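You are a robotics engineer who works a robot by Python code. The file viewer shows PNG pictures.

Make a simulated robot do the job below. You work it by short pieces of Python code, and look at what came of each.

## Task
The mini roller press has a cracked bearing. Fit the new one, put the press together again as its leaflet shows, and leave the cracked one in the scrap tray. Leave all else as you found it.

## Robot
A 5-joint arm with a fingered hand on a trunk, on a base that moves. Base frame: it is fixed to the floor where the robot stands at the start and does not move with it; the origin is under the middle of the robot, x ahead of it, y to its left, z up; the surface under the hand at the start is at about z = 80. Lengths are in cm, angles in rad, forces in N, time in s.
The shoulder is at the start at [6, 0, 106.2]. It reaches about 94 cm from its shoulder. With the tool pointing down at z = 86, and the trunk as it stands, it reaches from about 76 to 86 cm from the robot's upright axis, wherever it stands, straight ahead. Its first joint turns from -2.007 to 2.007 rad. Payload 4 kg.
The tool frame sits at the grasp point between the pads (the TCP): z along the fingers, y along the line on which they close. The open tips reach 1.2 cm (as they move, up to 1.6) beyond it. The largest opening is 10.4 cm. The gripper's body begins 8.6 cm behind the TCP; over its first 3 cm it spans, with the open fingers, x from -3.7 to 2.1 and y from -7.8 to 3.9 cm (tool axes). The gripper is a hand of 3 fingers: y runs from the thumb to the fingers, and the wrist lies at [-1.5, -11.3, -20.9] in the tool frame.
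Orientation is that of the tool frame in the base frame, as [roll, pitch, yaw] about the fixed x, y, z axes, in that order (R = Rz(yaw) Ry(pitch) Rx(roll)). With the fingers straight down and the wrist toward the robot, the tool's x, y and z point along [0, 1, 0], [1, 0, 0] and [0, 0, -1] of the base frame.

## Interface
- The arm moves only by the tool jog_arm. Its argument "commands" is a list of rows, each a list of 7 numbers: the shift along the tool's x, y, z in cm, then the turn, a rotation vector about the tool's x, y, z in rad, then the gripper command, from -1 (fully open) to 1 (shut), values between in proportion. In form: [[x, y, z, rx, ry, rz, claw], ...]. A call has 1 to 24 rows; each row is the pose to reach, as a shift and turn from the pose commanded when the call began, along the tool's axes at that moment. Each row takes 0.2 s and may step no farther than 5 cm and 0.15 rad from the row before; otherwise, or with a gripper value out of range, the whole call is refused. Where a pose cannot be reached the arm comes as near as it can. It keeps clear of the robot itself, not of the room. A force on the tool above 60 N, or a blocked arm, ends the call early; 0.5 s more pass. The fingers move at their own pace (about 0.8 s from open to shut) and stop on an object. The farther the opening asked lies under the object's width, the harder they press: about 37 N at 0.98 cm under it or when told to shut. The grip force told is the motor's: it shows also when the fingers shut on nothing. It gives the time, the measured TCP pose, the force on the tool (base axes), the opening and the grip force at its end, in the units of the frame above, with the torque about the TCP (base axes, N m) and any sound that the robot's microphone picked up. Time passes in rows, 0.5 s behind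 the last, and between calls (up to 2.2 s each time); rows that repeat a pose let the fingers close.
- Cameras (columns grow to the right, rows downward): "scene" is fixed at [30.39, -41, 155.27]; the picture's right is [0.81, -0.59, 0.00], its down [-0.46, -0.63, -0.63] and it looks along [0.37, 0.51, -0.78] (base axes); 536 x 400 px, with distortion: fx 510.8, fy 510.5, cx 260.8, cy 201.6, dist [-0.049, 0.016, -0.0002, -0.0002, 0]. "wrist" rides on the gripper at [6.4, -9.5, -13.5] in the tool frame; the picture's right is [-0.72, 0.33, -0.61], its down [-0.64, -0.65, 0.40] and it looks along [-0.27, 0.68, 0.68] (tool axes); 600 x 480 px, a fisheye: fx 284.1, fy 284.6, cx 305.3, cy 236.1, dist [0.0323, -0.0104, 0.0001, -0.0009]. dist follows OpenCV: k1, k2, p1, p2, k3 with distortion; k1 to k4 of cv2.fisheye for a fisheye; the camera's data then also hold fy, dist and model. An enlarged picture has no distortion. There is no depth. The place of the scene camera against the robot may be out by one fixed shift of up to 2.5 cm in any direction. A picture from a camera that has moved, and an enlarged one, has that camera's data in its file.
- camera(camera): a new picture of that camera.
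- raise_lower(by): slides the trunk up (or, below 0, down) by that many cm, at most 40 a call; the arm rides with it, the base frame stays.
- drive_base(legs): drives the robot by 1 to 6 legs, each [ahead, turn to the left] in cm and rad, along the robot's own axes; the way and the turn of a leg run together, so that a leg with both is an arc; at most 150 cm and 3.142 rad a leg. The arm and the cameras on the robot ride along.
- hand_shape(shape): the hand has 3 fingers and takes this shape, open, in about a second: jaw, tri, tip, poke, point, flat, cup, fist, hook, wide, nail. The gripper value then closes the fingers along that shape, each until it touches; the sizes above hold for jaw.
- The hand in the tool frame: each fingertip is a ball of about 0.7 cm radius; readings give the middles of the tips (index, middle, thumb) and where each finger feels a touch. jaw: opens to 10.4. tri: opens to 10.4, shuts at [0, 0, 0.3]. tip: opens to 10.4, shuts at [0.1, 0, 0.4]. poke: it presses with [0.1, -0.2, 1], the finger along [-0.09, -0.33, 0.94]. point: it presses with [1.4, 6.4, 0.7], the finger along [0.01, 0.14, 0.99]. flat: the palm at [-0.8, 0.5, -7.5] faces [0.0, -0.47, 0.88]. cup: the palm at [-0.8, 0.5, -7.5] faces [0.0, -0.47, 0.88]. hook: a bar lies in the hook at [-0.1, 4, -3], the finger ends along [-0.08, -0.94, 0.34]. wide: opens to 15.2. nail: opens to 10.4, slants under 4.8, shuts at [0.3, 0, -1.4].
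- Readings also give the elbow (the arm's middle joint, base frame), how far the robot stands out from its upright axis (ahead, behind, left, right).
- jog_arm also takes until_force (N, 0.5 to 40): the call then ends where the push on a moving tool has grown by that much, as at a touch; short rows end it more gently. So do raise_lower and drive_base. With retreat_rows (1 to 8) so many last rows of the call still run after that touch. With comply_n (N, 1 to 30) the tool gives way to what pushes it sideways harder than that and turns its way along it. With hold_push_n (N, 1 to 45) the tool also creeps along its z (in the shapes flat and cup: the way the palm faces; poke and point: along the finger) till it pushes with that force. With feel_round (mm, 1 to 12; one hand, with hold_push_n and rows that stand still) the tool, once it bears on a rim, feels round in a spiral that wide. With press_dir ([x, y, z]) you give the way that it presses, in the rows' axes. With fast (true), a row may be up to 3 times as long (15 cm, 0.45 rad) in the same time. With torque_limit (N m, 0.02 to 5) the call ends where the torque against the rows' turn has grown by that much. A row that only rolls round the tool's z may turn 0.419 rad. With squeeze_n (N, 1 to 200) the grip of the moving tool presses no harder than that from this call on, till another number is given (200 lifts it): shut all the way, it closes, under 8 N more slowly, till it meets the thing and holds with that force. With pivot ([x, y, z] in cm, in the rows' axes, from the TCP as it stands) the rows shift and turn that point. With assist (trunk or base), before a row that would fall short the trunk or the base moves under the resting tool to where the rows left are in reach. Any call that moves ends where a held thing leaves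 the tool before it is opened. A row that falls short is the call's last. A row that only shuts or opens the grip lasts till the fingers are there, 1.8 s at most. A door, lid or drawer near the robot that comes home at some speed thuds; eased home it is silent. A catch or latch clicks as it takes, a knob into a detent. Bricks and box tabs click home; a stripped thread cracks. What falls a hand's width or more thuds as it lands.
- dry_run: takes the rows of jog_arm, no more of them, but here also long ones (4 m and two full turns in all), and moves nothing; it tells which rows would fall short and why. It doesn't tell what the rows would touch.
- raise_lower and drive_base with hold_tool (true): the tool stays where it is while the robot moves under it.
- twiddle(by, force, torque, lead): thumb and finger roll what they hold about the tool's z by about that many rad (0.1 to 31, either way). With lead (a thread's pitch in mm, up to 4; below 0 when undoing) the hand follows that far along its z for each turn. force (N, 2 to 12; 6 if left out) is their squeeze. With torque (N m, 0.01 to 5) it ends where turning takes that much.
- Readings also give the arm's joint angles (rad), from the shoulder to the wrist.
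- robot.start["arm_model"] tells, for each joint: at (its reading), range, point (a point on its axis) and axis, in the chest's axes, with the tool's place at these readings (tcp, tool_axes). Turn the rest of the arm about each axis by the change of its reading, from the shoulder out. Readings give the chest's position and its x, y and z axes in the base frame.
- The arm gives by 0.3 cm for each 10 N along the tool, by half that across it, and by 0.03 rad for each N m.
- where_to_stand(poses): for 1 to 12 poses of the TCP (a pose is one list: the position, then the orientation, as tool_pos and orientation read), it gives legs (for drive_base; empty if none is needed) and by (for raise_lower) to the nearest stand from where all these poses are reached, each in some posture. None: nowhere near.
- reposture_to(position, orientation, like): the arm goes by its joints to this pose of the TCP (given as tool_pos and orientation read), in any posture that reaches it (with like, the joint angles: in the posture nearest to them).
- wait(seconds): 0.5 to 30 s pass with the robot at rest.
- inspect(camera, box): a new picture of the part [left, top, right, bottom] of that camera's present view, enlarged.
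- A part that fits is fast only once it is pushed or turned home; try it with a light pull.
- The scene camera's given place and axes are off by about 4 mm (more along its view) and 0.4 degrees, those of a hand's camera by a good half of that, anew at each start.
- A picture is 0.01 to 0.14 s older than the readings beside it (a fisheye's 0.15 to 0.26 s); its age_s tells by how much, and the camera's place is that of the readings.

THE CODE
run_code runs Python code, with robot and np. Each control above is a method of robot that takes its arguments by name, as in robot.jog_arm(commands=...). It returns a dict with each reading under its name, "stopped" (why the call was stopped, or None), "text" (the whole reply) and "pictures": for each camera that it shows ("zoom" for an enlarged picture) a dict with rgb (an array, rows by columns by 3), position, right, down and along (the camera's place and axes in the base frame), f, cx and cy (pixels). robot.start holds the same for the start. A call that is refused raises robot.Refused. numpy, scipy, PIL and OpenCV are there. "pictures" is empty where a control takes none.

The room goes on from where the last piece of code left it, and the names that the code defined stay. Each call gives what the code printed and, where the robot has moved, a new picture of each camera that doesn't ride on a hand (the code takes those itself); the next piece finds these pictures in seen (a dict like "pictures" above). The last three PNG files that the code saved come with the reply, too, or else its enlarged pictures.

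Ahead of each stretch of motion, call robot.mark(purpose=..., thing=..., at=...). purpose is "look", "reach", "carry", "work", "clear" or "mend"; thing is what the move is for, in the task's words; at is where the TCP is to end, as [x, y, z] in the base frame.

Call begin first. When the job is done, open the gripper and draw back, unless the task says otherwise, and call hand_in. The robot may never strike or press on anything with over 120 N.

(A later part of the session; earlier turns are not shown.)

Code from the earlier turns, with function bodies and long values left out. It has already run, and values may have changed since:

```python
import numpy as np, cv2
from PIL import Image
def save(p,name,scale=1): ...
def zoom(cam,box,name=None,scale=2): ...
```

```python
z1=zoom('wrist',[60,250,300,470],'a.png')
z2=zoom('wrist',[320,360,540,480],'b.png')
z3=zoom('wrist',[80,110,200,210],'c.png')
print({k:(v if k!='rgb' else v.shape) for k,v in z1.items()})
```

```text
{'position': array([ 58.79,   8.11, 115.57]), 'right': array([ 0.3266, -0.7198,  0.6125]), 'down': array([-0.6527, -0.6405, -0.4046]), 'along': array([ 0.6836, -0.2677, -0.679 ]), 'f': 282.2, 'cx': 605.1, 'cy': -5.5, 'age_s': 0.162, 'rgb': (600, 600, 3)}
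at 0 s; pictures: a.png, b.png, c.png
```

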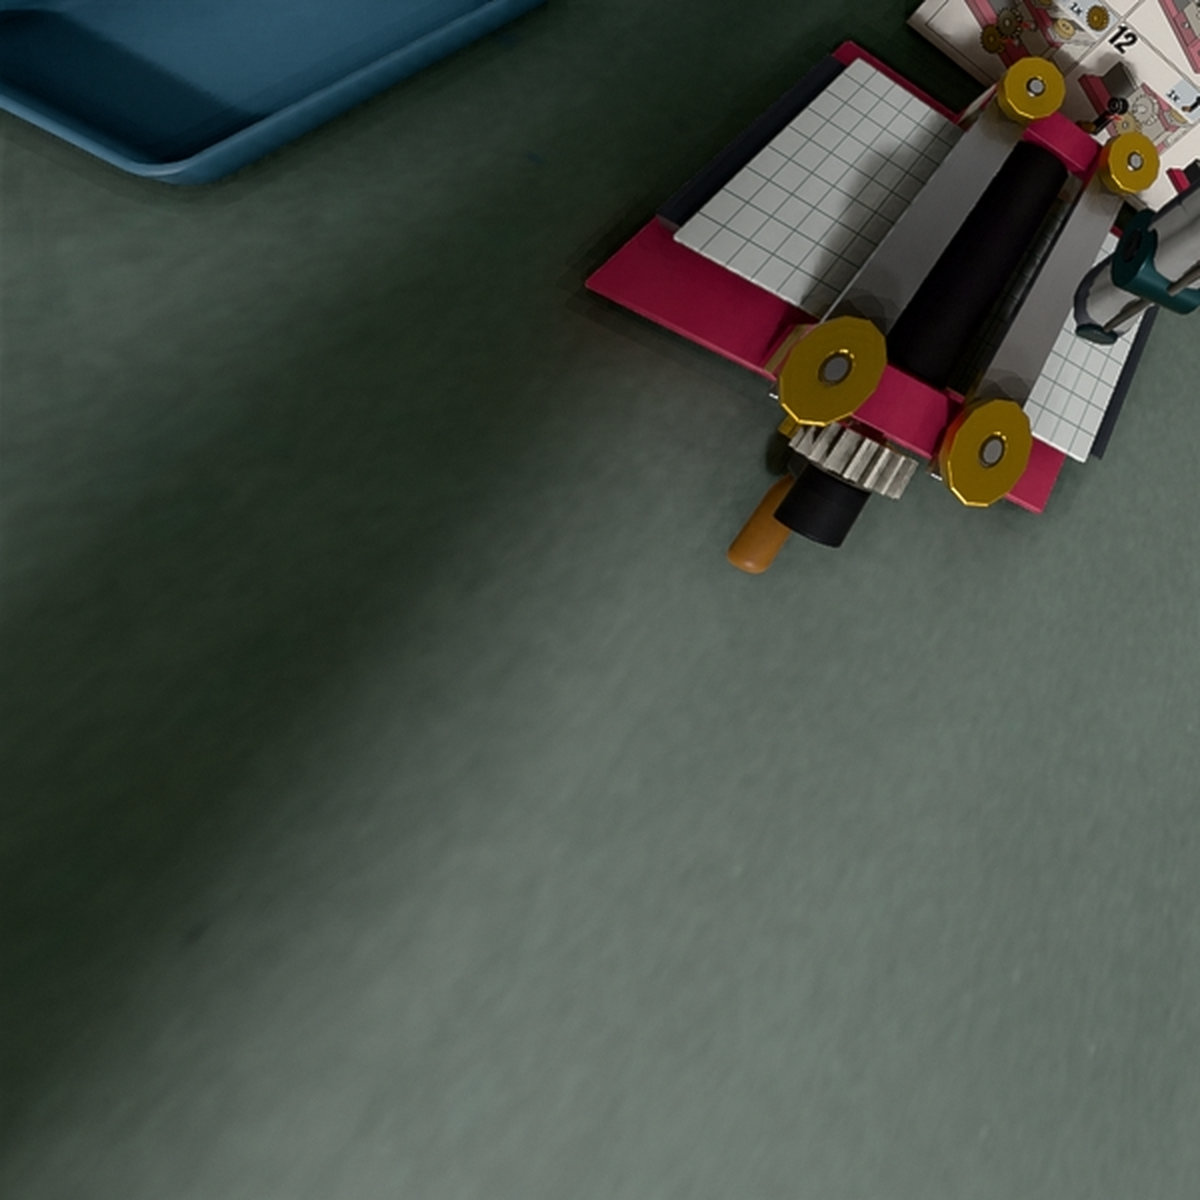

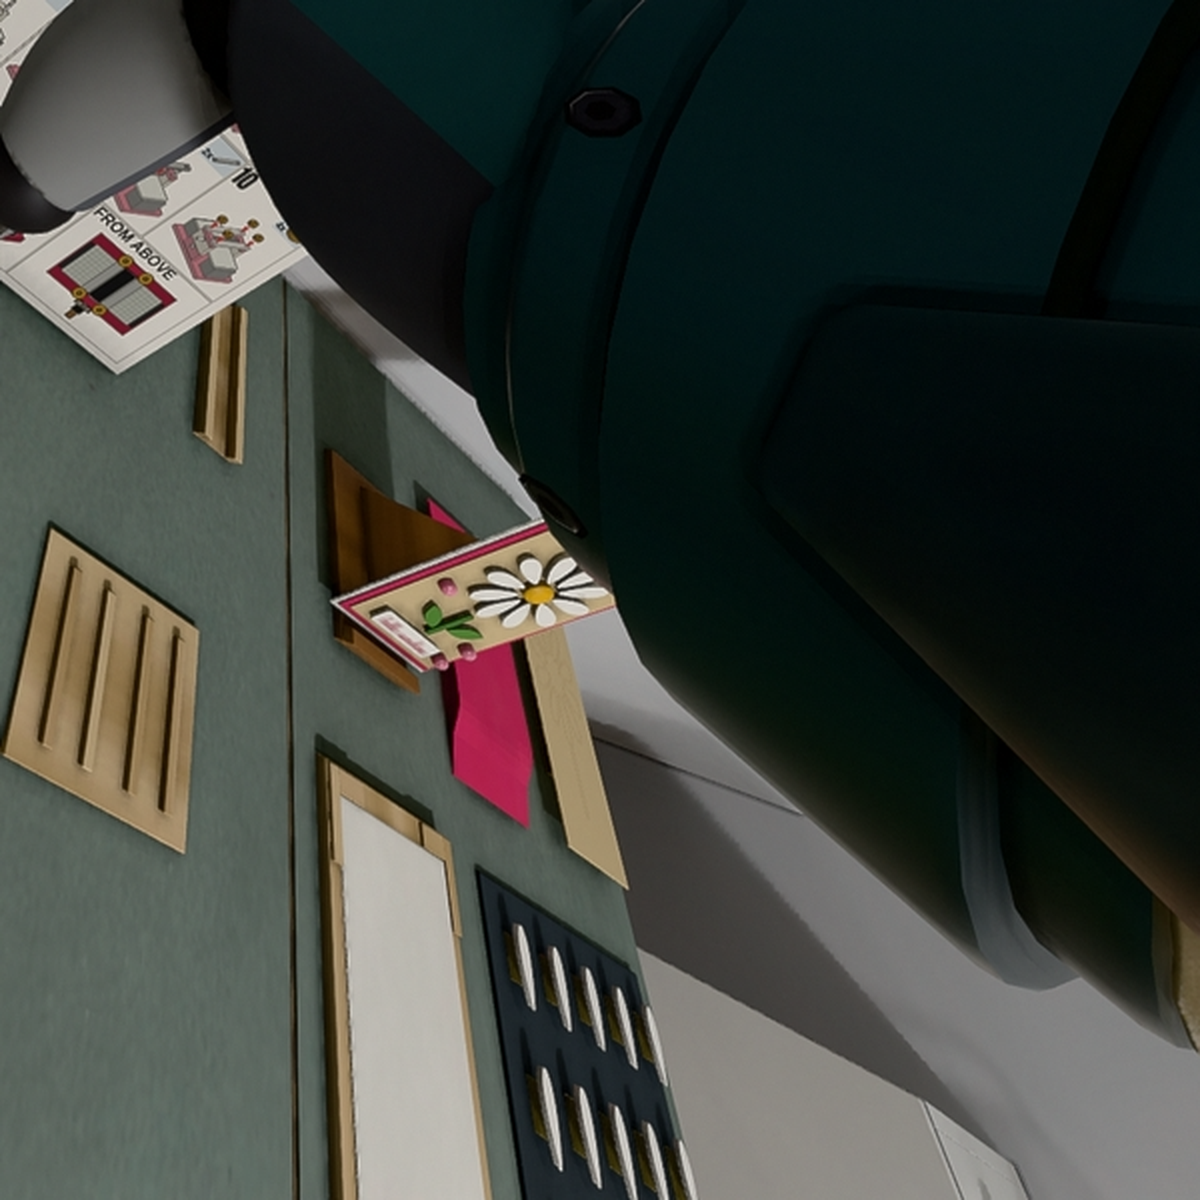

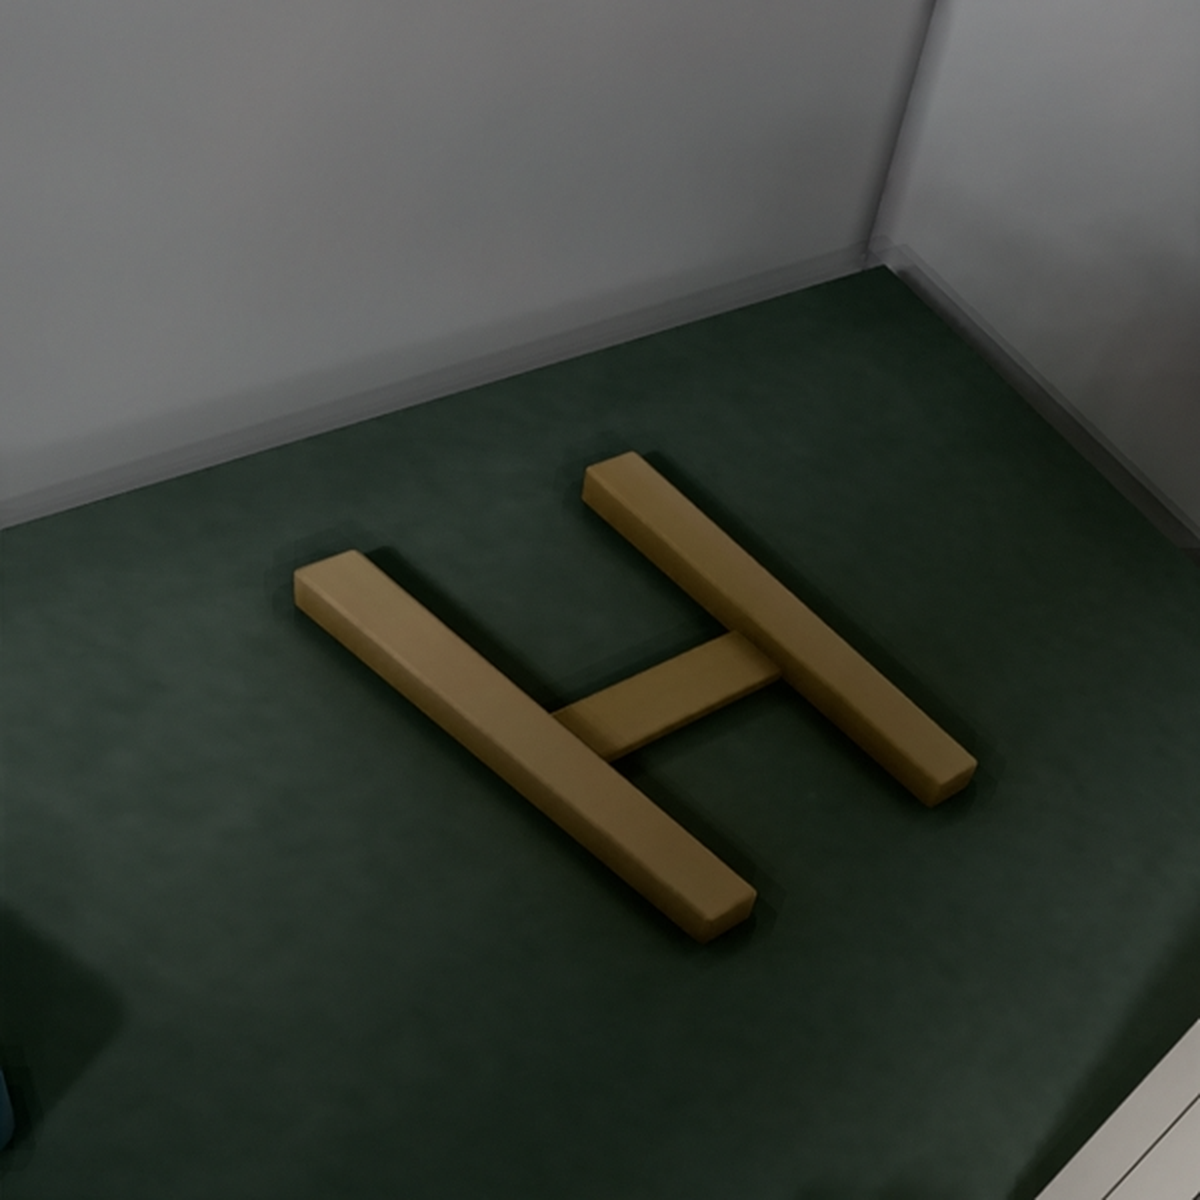

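```python
from scipy.spatial.transform import Rotation as Rot
def ray(p,u,v):
    """unit ray in base frame for pixel u,v of picture p"""
    model=p.get('model')
    fy=p.get('fy',p['f'])
    K=np.array([[p['f'],0,p['cx']],[0,fy,p['cy']],[0,0,1.]])
    pt=np.array([[[u,v]]],float)
    if model=='fisheye':
        x,y=cv2.fisheye.undistortPoints(pt,K,np.array(p['dist'],float).reshape(4,1))[0,0]
    elif model=='radial':
        x,y=cv2.undistortPoints(pt,K,np.array(p['dist'],float))[0,0]
    else:
        x,y=(u-p['cx'])/p['f'],(v-p['cy'])/fy
    d=x*np.array(p['right'])+y*np.array(p['down'])+np.array(p['along'])
    return np.array(p['position'],float),d/np.linalg.norm(d)
def onz(p,u,v,z,off=0):
    o,d=ray(p,u,v); o=o+off
    return o+d*(z-o[2])/d[2]
def proj(p,X,off=0):
    X=np.atleast_2d(np.array(X,float))-(np.array(p['position'])+off)
    c=np.stack([X@np.array(p['right']),X@np.array(p['down']),X@np.array(p['along'])],1)
    model=p.get('model'); fy=p.get('fy',p['f'])
    K=np.array([[p['f'],0,p['cx']],[0,fy,p['cy']],[0,0,1.]])
    if model=='fisheye':
        return cv2.fisheye.projectPoints(c.reshape(-1,1,3),np.zeros(3),np.zeros(3),K,np.array(p['dist'],float).reshape(4,1))[0].reshape(-1,2)
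    if model=='radial':
        return cv2.projectPoints(c,np.zeros(3),np.zeros(3),K,np.array(p['dist'],float))[0].reshape(-1,2)
    return np.stack([c[:,0]/c[:,2]*p['f']+p['cx'],c[:,1]/c[:,2]*fy+p['cy']],1)
def tri(rays):
    A=np.zeros((3,3));b=np.zeros(3)
    for o,d in rays:
        M=np.eye(3)-np.outer(d,d);A+=M;b+=M@o
    X=np.linalg.solve(A,b)
    return X,[float(np.linalg.norm((np.eye(3)-np.outer(d,d))@(X-o))) for o,d in rays]
np.set_printoptions(precision=3,suppress=True,linewidth=150)
S0=robot.camera(camera='scene')['pictures']['scene']
W0=robot.camera(camera='wrist')['pictures']['wrist']
zs=zoom('scene',[210,145,350,290],'a.png')
zw=zoom('wrist',[130,265,290,450],'b.png')
zw2=zoom('wrist',[130,365,240,450],'c.png')
for p in (zs,zw,zw2): print(p['f'],p['cx'],p['cy'],p['rgb'].shape,p['along'])
```

```text
1388.8 215.4 154.2 (396, 536, 3) [ 0.371  0.507 -0.778]
608.5 588.0 -62.2 (600, 600, 3) [ 0.684 -0.268 -0.679]
932.6 832.8 -436.9 (600, 600, 3) [ 0.684 -0.268 -0.679]
at 0 s; pictures: a.png, b.png, c.png
```

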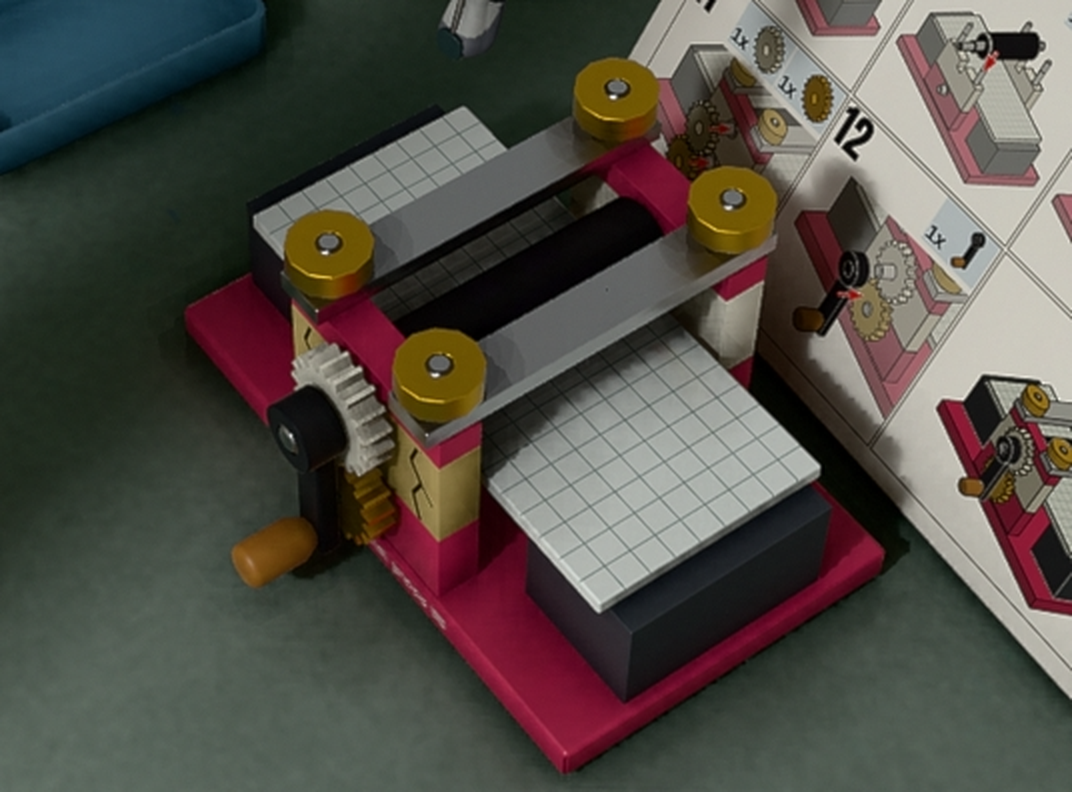

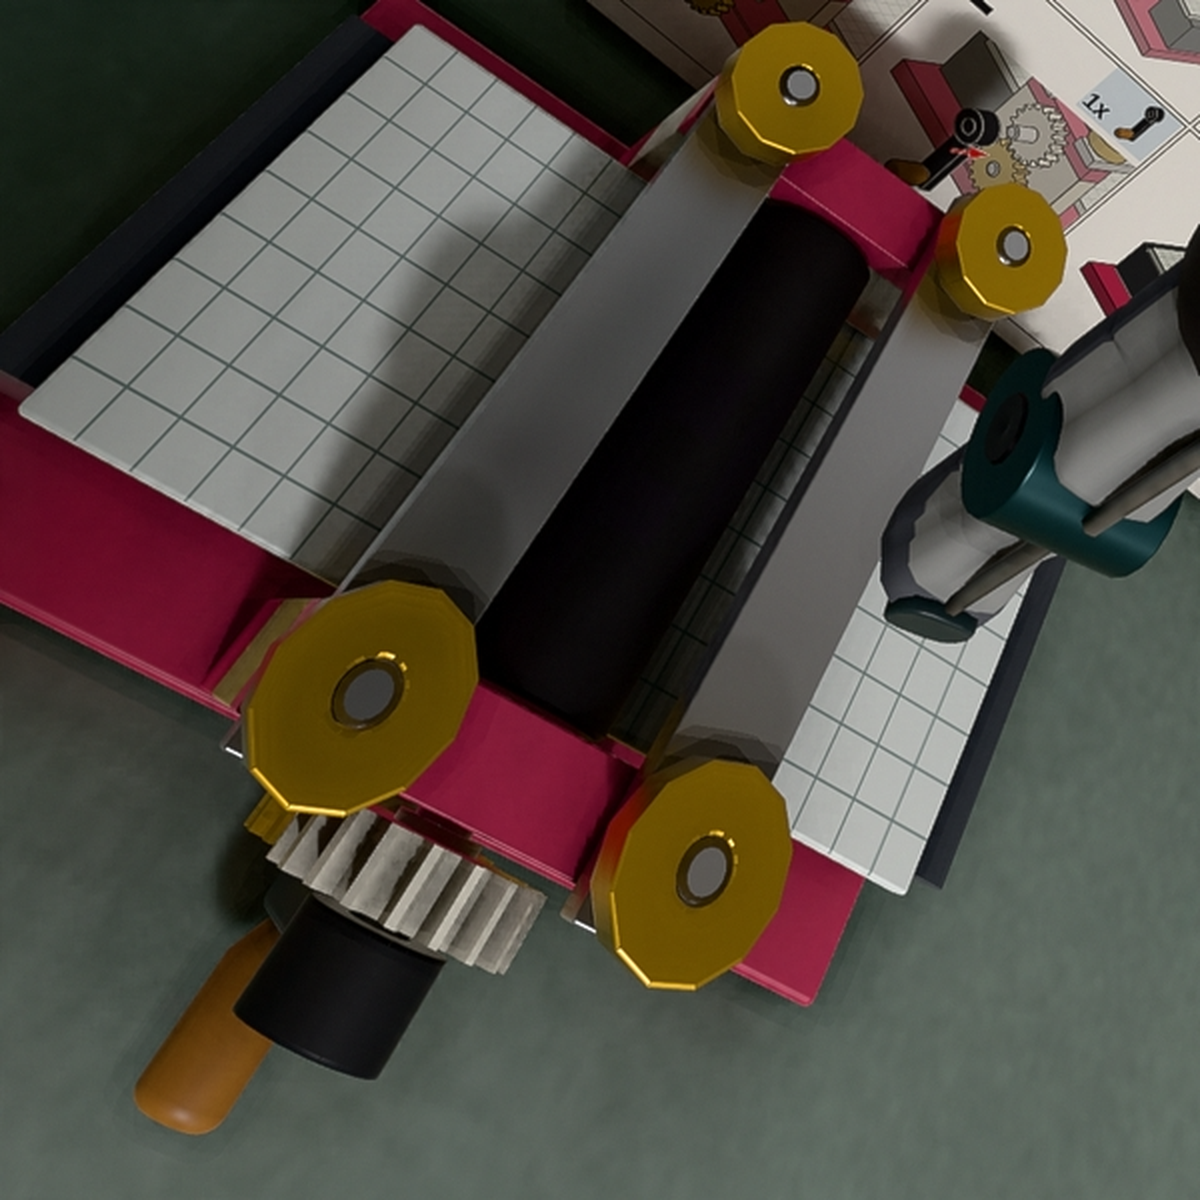

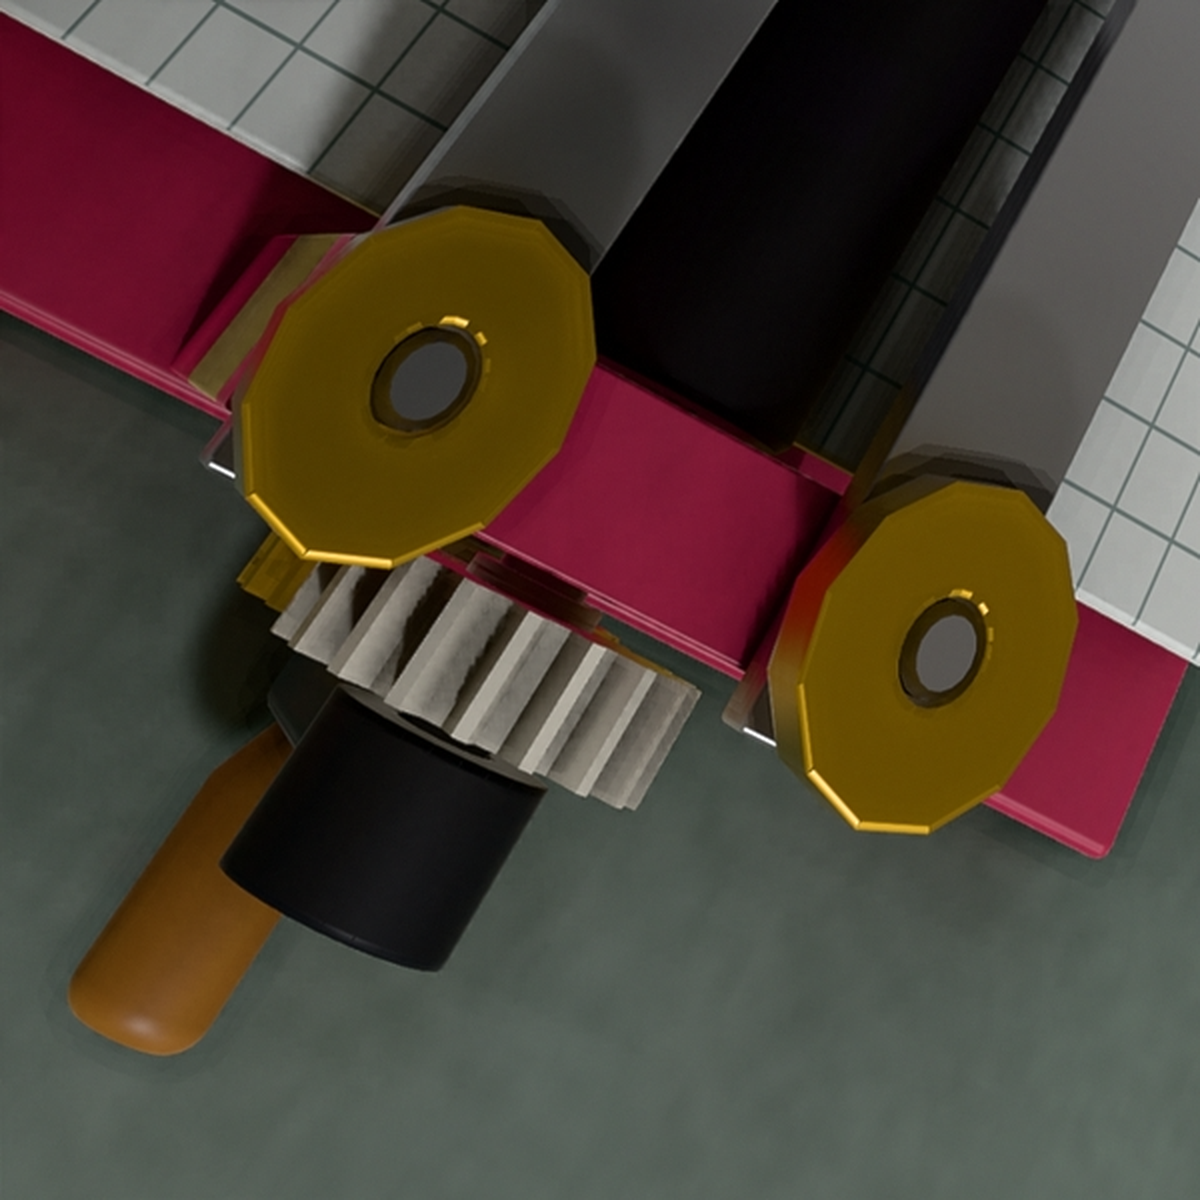

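```python
def h(u,v,s=2): return ((u+0.5)/s-0.5,(v+0.5)/s-0.5)
ps={'NL':(329,242),'NR':(439,364),'FL':(617,88),'FR':(732,198),'bNL':(254,217),'bFL':(463,107),'bNR':(600,604),'baseNR':(566,757)}
pw={'NL':(369,692),'NR':(707,871),'FL':(801,85),'FR':(1015,244),'bNL':(20,410),'bFL':(418,24),'bNR':(903,893),'baseNR':(808,1000)}
for k in ps:
    print(k,*tri([ray(zs,*h(*ps[k])),ray(zw,*h(*pw[k]))]))
# fingertips projected
def Rof(r): return Rot.from_euler('xyz',r['orientation']).as_matrix()
R0=Rof(robot.start); P0=np.array(robot.start['tool_pos'])
tips=np.array(robot.start['fingertips'])@R0.T+P0
print(tips, proj(S0,tips), proj(W0,tips))
zt=zoom('scene',[250,100,350,165])
im=cv2.resize(zt['rgb'],None,fx=2,fy=2,interpolation=cv2.INTER_CUBIC)
for q in proj(zt,tips): cv2.circle(im,(int(q[0]*2),int(q[1]*2)),int(2*0.7*zt['f']/76),(255,0,0),1)
Image.fromarray(im).save('a.png')
for name,uv in dict(tableNL=(81,183),tableN=(193,399),trayNL=(163,152),trayNR=(178,176),trayFR=(231,152),H=(280,123),board=(375,355),board2=(329,385),chan=(484,387),leafR=(436,336)).items():
    print(name,onz(S0,*uv,80))
```

```text
NL [59.443  4.217 91.965] [0.16040652548174109, 0.16040652548174067]
NR [59.334 -1.59  92.151] [0.10171716697143812, 0.10171716697142859]
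FL [70.674  4.174 91.774] [0.060101154964743185, 0.06010115496474181]
FR [70.511 -1.624 92.019] [0.08881016639293528, 0.0888101663929291]
bNL [60.746 10.78  86.101] [0.20317445955115157, 0.20317445955115526]
bFL [69.595 10.874 85.724] [0.029233892307740574, 0.029233892307734297]
bNR [60.491 -8.049 86.531] [0.07723423570062775, 0.07723423570064075]
baseNR [58.371 -9.435 81.77 ] [0.08210774541470267, 0.08210774541469607]
[[ 74.261   2.225 101.603]
 [ 74.369   0.655 101.474]
 [ 62.53    1.585 101.667]] [[324.093 115.134]
 [331.135 120.961]
 [266.449 148.54 ]] [[314.932 227.191]
 [328.526 240.056]
 [256.088 375.858]]
tableNL [40.512 32.69  80.   ]
tableN [ 36.549 -15.884  80.   ]
trayNL [57.728 30.575 80.   ]
trayNR [56.867 22.989 80.   ]
trayFR [69.035 22.288 80.   ]
H [82.518 23.306 80.   ]
board [ 62.542 -26.663  80.   ]
board2 [ 53.835 -25.979  80.   ]
chan [ 72.109 -39.958  80.   ]
leafR [ 72.463 -30.151  80.   ]
at 0 s; pictures: a.png
```

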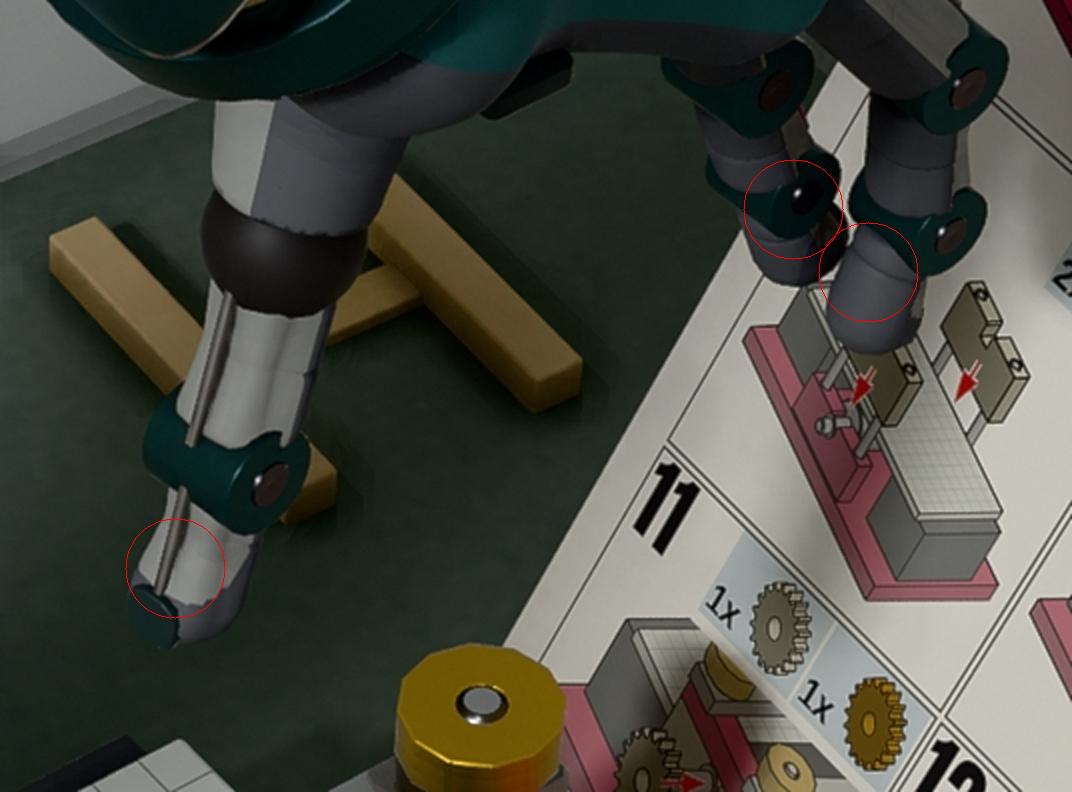

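```python
AM=robot.start['arm_model']
def fk_chest(q):
    R=np.eye(3);t=np.zeros(3)
    pts=[]
    for i in range(7):
        ax=np.array(AM['axis'][i],float)
        p=np.array(AM['point'][i],float)
        pts.append(R@p+t)
        if np.linalg.norm(ax)<0.5: continue
        Ri=Rot.from_rotvec(ax/np.linalg.norm(ax)*(q[i]-AM['at'][i])).as_matrix()
        t=t+R@(p-Ri@p); R=R@Ri
    T=np.array(AM['tool_axes'],float).T
    return R@np.array(AM['tcp'])+t,R@T,np.array(pts)
p,R,pts=fk_chest(robot.start['joint angles']);print(p,R,pts)
print('L1',np.linalg.norm(pts[3]-pts[1]),'L2',np.linalg.norm(pts[5]-pts[3]))
T=np.array(AM['tool_axes']).T
print('roll axis in tool',T.T@np.array(AM['axis'][6]),'wrist in tool',T.T@(np.array(AM['point'][5])-AM['tcp']))
def Rb(tau,yaw=np.pi/2,beta=0):
    # closing direction at azimuth yaw, tool tilted by tau about it
    y=np.array([np.cos(yaw),np.sin(yaw),0]); s=np.array([np.sin(yaw),-np.cos(yaw),0]); dn=np.array([0,0,-1.])
    y2=np.cos(beta)*y+np.sin(beta)*dn; dn2=-np.sin(beta)*y+np.cos(beta)*dn
    z=np.cos(tau)*dn2+np.sin(tau)*s
    return np.stack([np.cross(y2,z),y2,z],1)
def eul(R): return [float(a) for a in Rot.from_matrix(R).as_euler('xyz')]
for tau in (10,20,25,30,35,40,45,50):
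    r=robot.where_to_stand(poses=[[64,1.3,88]+eul(Rb(np.radians(tau)))])
    print(tau,r['text'])
zoom('scene',[0,200,200,400],'a.png')
zoom('scene',[0,0,200,200],'b.png')
```

```text
[68.327  1.642 -4.281] [[-0.001  1.    -0.   ]
 [ 1.     0.001  0.001]
 [ 0.001 -0.    -1.   ]] [[ 6.    -0.01  -9.99 ]
 [ 6.    -0.01   0.01 ]
 [10.263  0.003  9.249]
 [23.63   0.024 29.244]
 [35.438  0.053 27.486]
 [56.981  0.1   16.64 ]
 [61.2    0.103 11.049]]
L1 34.13857642023169 L2 35.65316956457027
roll axis in tool [-0.     0.602  0.799] wrist in tool [ -1.51  -11.349 -20.922]
10 legs: None
by: None
20 legs: None
by: None
25 legs: None
by: None
30 legs: None
by: None
35 legs: None
by: None
40 legs: None
by: None
45 legs: None
by: None
50 legs: None
by: None
at 0 s; pictures: scene, a.png, b.png
```

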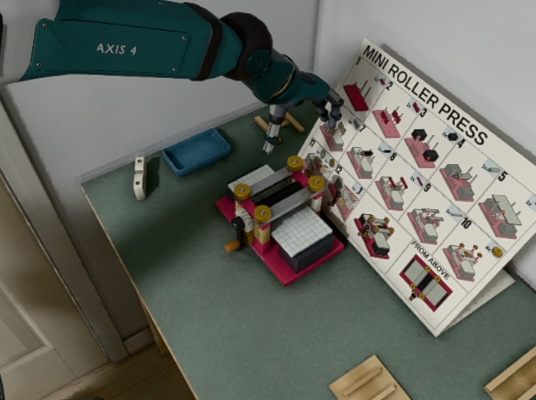

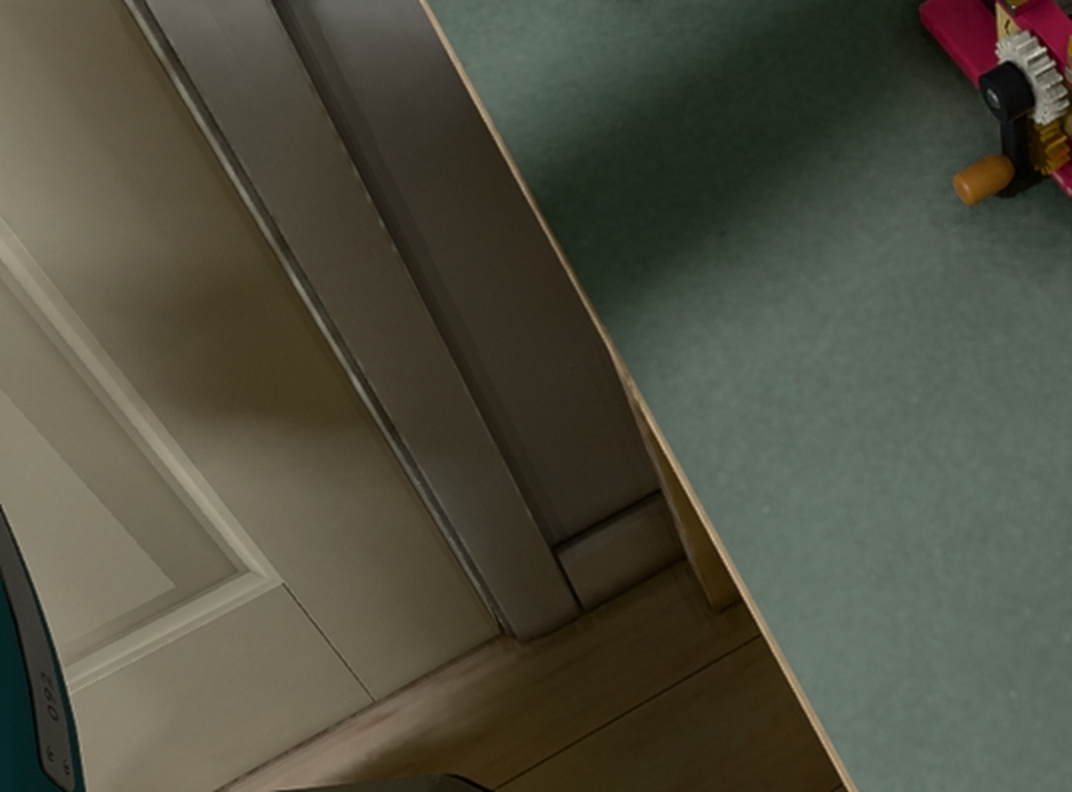

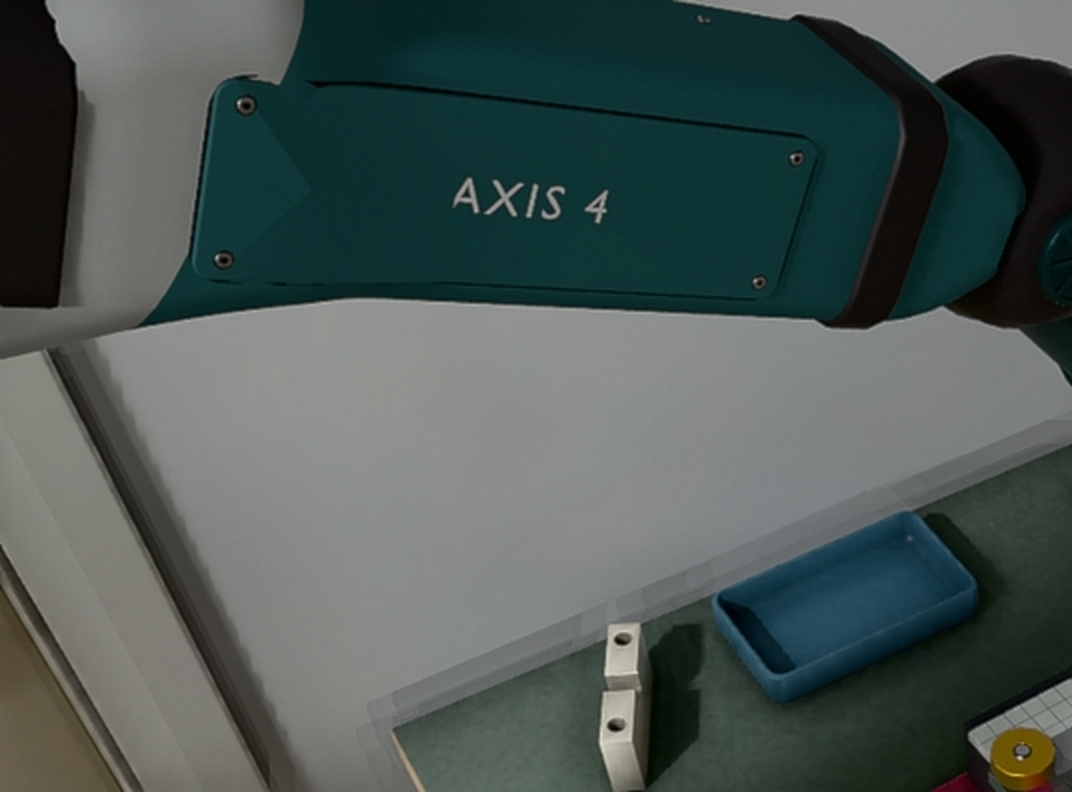

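```python
zf=zoom('scene',[0,200,200,400])
for n,uv in dict(base1=(585,608),base2=(684,560),door1=(497,632),door2=(222,790),leg=(718,610)).items(): print(n,onz(zf,*h(*uv),0))
for z in (0,10,20,30): print('robot bit',z,onz(zf,*h(450,775),z),onz(zf,*h(490,790),z),onz(zf,*h(310,788),z))
for uv in ((420,0),(610,345),(740,590),(848,790)): print('edge',onz(zf,*h(*uv),80))
zb=zoom('scene',[105,140,195,207])
for zt_ in (83.8,):
    c=[onz(zb,*h(*uv),zt_) for uv in ((370,204),(464,198),(440,554),(342,559),(413,246),(394,505))]
    print(np.array(c)); d=c[4]-c[5]; print(np.linalg.norm(d),np.degrees(np.arctan2(d[1],d[0])),np.linalg.norm(c[2]-c[3]),np.linalg.norm(c[1]-c[2]))
print('bottom',onz(zb,*h(385,708),80),onz(zb,*h(483,703),80))
# leaflet
print('leaf TL',tri([ray(S0,364,38),ray(W0,*h(672,136))]))
print('leaf BR',tri([ray(S0,436,336),ray(W0,*h(737,821))]))
print('leaf BL',onz(W0,*h(329,503),80))
print('corner of table',onz(W0,*h(335,207),80))
for n,uv in dict(H1=(195,305),H2=(275,390),H3=(265,265),H4=(340,340),tray1=(72,365),tray2=(135,435),chan1=(797,852),chan2=(828,866),chan3=(847,765),board1=(678,917)).items(): print(n,onz(W0,*h(*uv),81))
zr=zoom('wrist',[320,360,540,480])
for n,uv in dict(b1=(51,524),b2=(198,630),b3=(184,852),b4=(3,752),seam1=(285,280),seam2=(296,1199)).items(): print(n,onz(zr,*h(*uv),80))
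```

```text
base1 [34.159 34.135  0.   ]
base2 [42.592 33.014  0.   ]
door1 [27.547 36.504  0.   ]
door2 [ 5.215 37.528  0.   ]
leg [42.757 27.647  0.   ]
robot bit 0 [19.735 28.307 -0.   ] [21.724 25.467  0.   ] [10.693 33.709  0.   ]
robot bit 10 [20.422 23.843 10.   ] [22.282 21.186 10.   ] [11.962 28.898 10.   ]
robot bit 20 [21.108 19.38  20.   ] [22.84  16.906 20.   ] [13.23  24.086 20.   ]
robot bit 30 [21.794 14.916 30.   ] [23.398 12.625 30.   ] [14.499 19.275 30.   ]
edge [39.8   27.905 80.   ]
edge [38.428  5.302 80.   ]
edge [37.487 -7.519 80.   ]
edge [ 36.88  -16.589  80.   ]
[[51.391 28.87  83.8  ]
 [52.707 28.078 83.8  ]
 [48.743 21.399 83.8  ]
 [47.454 22.213 83.8  ]
 [51.517 27.599 83.8  ]
 [48.637 22.738 83.8  ]]
5.649978707639378 59.3539067009127 1.5250434701094944 7.766708618308525
bottom [47.455 22.309 80.   ] [48.785 21.467 80.   ]
leaf TL (array([ 88.904,   9.729, 106.436]), [0.4706785769319663, 0.4706785769319675])
leaf BR (array([ 71.831, -30.321,  81.174]), [0.02161327271954739, 0.0216132727195416])
leaf BL [75.008 10.95  80.   ]
corner of table [96.478 29.667 80.   ]
H1 [78.628 27.924 81.   ]
H2 [78.153 18.888 81.   ]
H3 [85.451 27.491 81.   ]
H4 [85.018 18.605 81.   ]
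tray1 [68.998 30.011 81.   ]
tray2 [68.997 23.08  81.   ]
chan1 [ 71.777 -40.349  81.   ]
chan2 [ 71.795 -46.455  81.   ]
chan3 [ 83.817 -46.874  81.   ]
board1 [ 62.186 -26.942  81.   ]
b1 [ 62.381 -27.742  80.   ]
b2 [ 61.252 -42.963  80.   ]
b3 [ 52.219 -42.433  80.   ]
b4 [ 53.213 -27.165  80.   ]
seam1 [ 91.107 -56.026  80.   ]
seam2 [ 43.075 -52.829  80.   ]
at 0 s; pictures: 040_zoom.png, 041_zoom.png, 042_zoom.png
```

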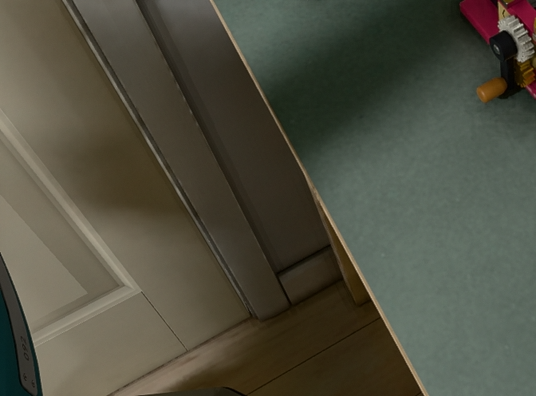

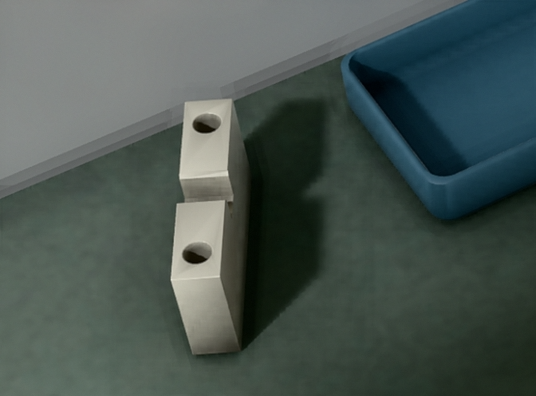

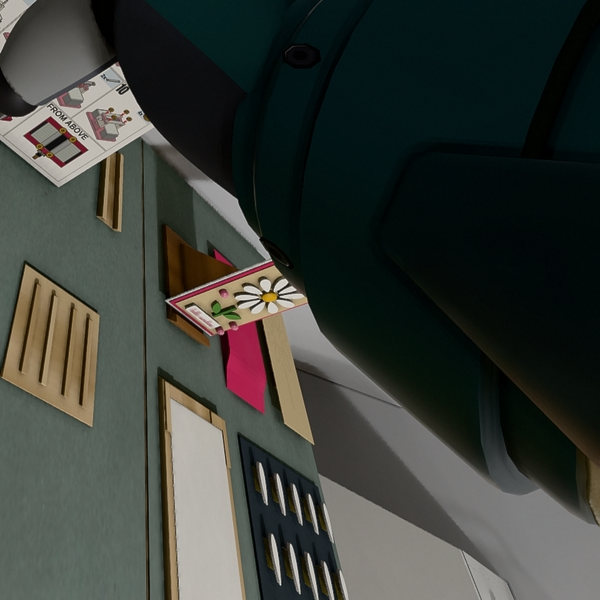

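```python
RD=np.array([[0,1,0],[1,0,0],[0,0,-1.]])
A0=np.array([0.6019,0,-0.7986]); WT=np.array([-1.51,-11.35,-20.92])
def Rz(a): return Rot.from_rotvec([0,0,a]).as_matrix()
def Ry(a): return Rot.from_rotvec([0,a,0]).as_matrix()
def Rrel(pitch=0,roll=0): return Ry(pitch)@Rot.from_rotvec(A0*roll).as_matrix()@RD
class St: pass
st=St(); st.last=robot.start; st.g=-1.; st.J=np.array([6.,0.]); st.pr=(0.,0.)
def pose(r=None):
    r=r or st.last
    return np.array(r['tool_pos'],float),Rof(r)
def orient(P,pr=(0,0),J=None):
    J=st.J if J is None else J
    Rr=Rrel(*pr); e=-(Rr@WT)[1]
    d=np.array(P[:2])-J
    th=np.arctan2(d[1],d[0])-np.arcsin(e/np.linalg.norm(d))
    return Rz(th)@Rr
st.P,_=pose(); st.R=orient(st.P)
LOG=[]
def show(r,full=False):
    st.last=r; LOG.append(r['text'])
    if full: print(r['text']); return
    keys=['clock','tool_pos','orientation','contact_force','wrist_torque','finger_gap','finger_force','fingertips']
    skip=('joint angles','elbow','trunk travel','robot x','stands out','chest ','shape')
    print(' | '.join(l for l in r['text'].split('\n') if not l.startswith(skip)))
def gv(op): return float(np.clip(1-op/5.2,-1,1))
def rows_for(poses,gs):
    return [[*map(float,st.R.T@(P-st.P)),*map(float,Rot.from_matrix(st.R.T@R).as_rotvec()),float(g)] for (P,R),g in zip(poses,gs)]
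def resync():
    P,R=pose(); st.P=P; st.R=R
def run(poses,gs,quiet=False,**kw):
    r=robot.jog_arm(commands=rows_for(poses,gs),**kw)
    if quiet: st.last=r; LOG.append(r['text'])
    else: show(r)
    st.g=gs[-1]
    if r['stopped'] or 'hold_push_n' in kw or 'comply_n' in kw: resync()
    else: st.P,st.R=np.array(poses[-1][0],float),poses[-1][1]
    return r
def path(wps,pr=None,vmax=3.5,blend=2.0,nmin=2):
    """smooth path through waypoints from the commanded pose; corners rounded, eased at both ends"""
    pts=[st.P]+[np.array(w,float) for w in wps]
    dense=[pts[0]]
    for i in range(1,len(pts)-1):
        a,b,c=pts[i-1],pts[i],pts[i+1]
        la,lc=np.linalg.norm(b-a),np.linalg.norm(c-b)
        p0=b+(a-b)/la*min(blend,la/2); p2=b+(c-b)/lc*min(blend,lc/2)
        for t in np.linspace(0,1,9): dense.append((1-t)**2*p0+2*t*(1-t)*b+t*t*p2)
    dense.append(pts[-1]); dense=np.array(dense)
    s=np.r_[0,np.cumsum(np.linalg.norm(np.diff(dense,axis=0),axis=1))]
    pr0=np.array(st.pr); pr1=pr0 if pr is None else np.array(pr,float)
    n=int(max(nmin,np.ceil(s[-1]/vmax*1.35),np.ceil(np.abs(pr1-pr0).sum()/0.09)))
    n=min(n,24)
    u=np.arange(1,n+1)/n; f=0.4*u+0.6*(0.5-0.5*np.cos(np.pi*u))
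    out=[]
    for fi in f:
        P=np.array([np.interp(fi*s[-1],s,dense[:,k]) for k in range(3)])
        out.append((P,orient(P,pr0+(pr1-pr0)*fi)))
    return out,tuple(pr1)
def move(wps,g=None,pr=None,vmax=3.5,blend=2.0,nmin=2,gfrom=0.0,**kw):
    poses,pr1=path(wps,pr,vmax,blend,nmin)
    g1=st.g if g is None else g; n=len(poses)
    gs=[st.g if (i+1)/n<=gfrom else g1 for i in range(n)]
    r=run(poses,gs,**kw); st.pr=pr1
    return r
def tipsw(r=None):
    r=r or st.last; P,R=pose(r)
    return np.array(r['fingertips'])@R.T+P
def zat(cam,X,half,name=None,scale=2,pic=None):
    """enlarged picture round a point of the room"""
    p=pic or robot.camera(camera=cam)['pictures'][cam]
    u,v=proj(p,X)[0]; H,W=p['rgb'].shape[:2]
    hv=half if cam=='wrist' else half*0.74
    box=[int(max(0,u-half)),int(max(0,v-hv)),int(min(W,u+half)),int(min(H,v+hv))]
    return zoom(cam,box,name,scale)
STUD={'NL':np.array([59.44,4.22,92.]),'NR':np.array([59.33,-1.59,92.]),'FL':np.array([70.67,4.17,92.]),'FR':np.array([70.51,-1.62,92.])}
# close views from the start pose, for the survey
V0={k:zat('wrist',STUD[k],22,pic=W0) for k in STUD}
VS={k:zat('scene',STUD[k],30,pic=S0) for k in STUD}
Wtip0=zat('wrist',tips[2],50,pic=W0)
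robot.mark(purpose='reach',thing='far right nut of the press',at=[70.5,-1.6,91.8])
show(robot.hand_shape(shape='tip'))
r=move([[70.5,-1.6,95.5]],g=gv(4.6),nmin=5)
W1=robot.camera(camera='wrist')['pictures']['wrist']; save(W1,'a.png',2)
V1={k:zat('wrist',STUD[k],26,pic=W1) for k in STUD}
zat('wrist',STUD['FR']+[0,0,2],60,'b.png',pic=W1)
zat('scene',STUD['FR']+[0,0,3],45,'c.png')
```

```text
clock: 0.9 | tool_pos: [68.42, 1.66, 101.9] | orientation: [3.141, 0.0, 1.57] | contact_force: [0.0, 0.1, -0.3] | wrist_torque: [0.0, -0.02, -0.01] | finger_gap: 10.24 | finger_force: 0.1 | fingertips: [[0.04, 5.68, 0.31], [-0.85, -0.23, -4.14], [-0.08, -5.89, 0.23]]
clock: 2.4 | tool_pos: [70.51, -1.51, 95.44] | orientation: [3.14, 0.001, 1.524] | contact_force: [-0.4, -0.6, -0.5] | wrist_torque: [0.0, 0.01, -0.04] | finger_gap: 4.5 | finger_force: 0.0 | fingertips: [[0.05, 2.9, 0.44], [-0.9, -0.39, -4.7], [0.08, -3.02, 0.26]] | joints allow a turn about the tool's z of: [0.0, 0.0]
at 2 s; pictures: scene, a.png, b.png, c.png
```

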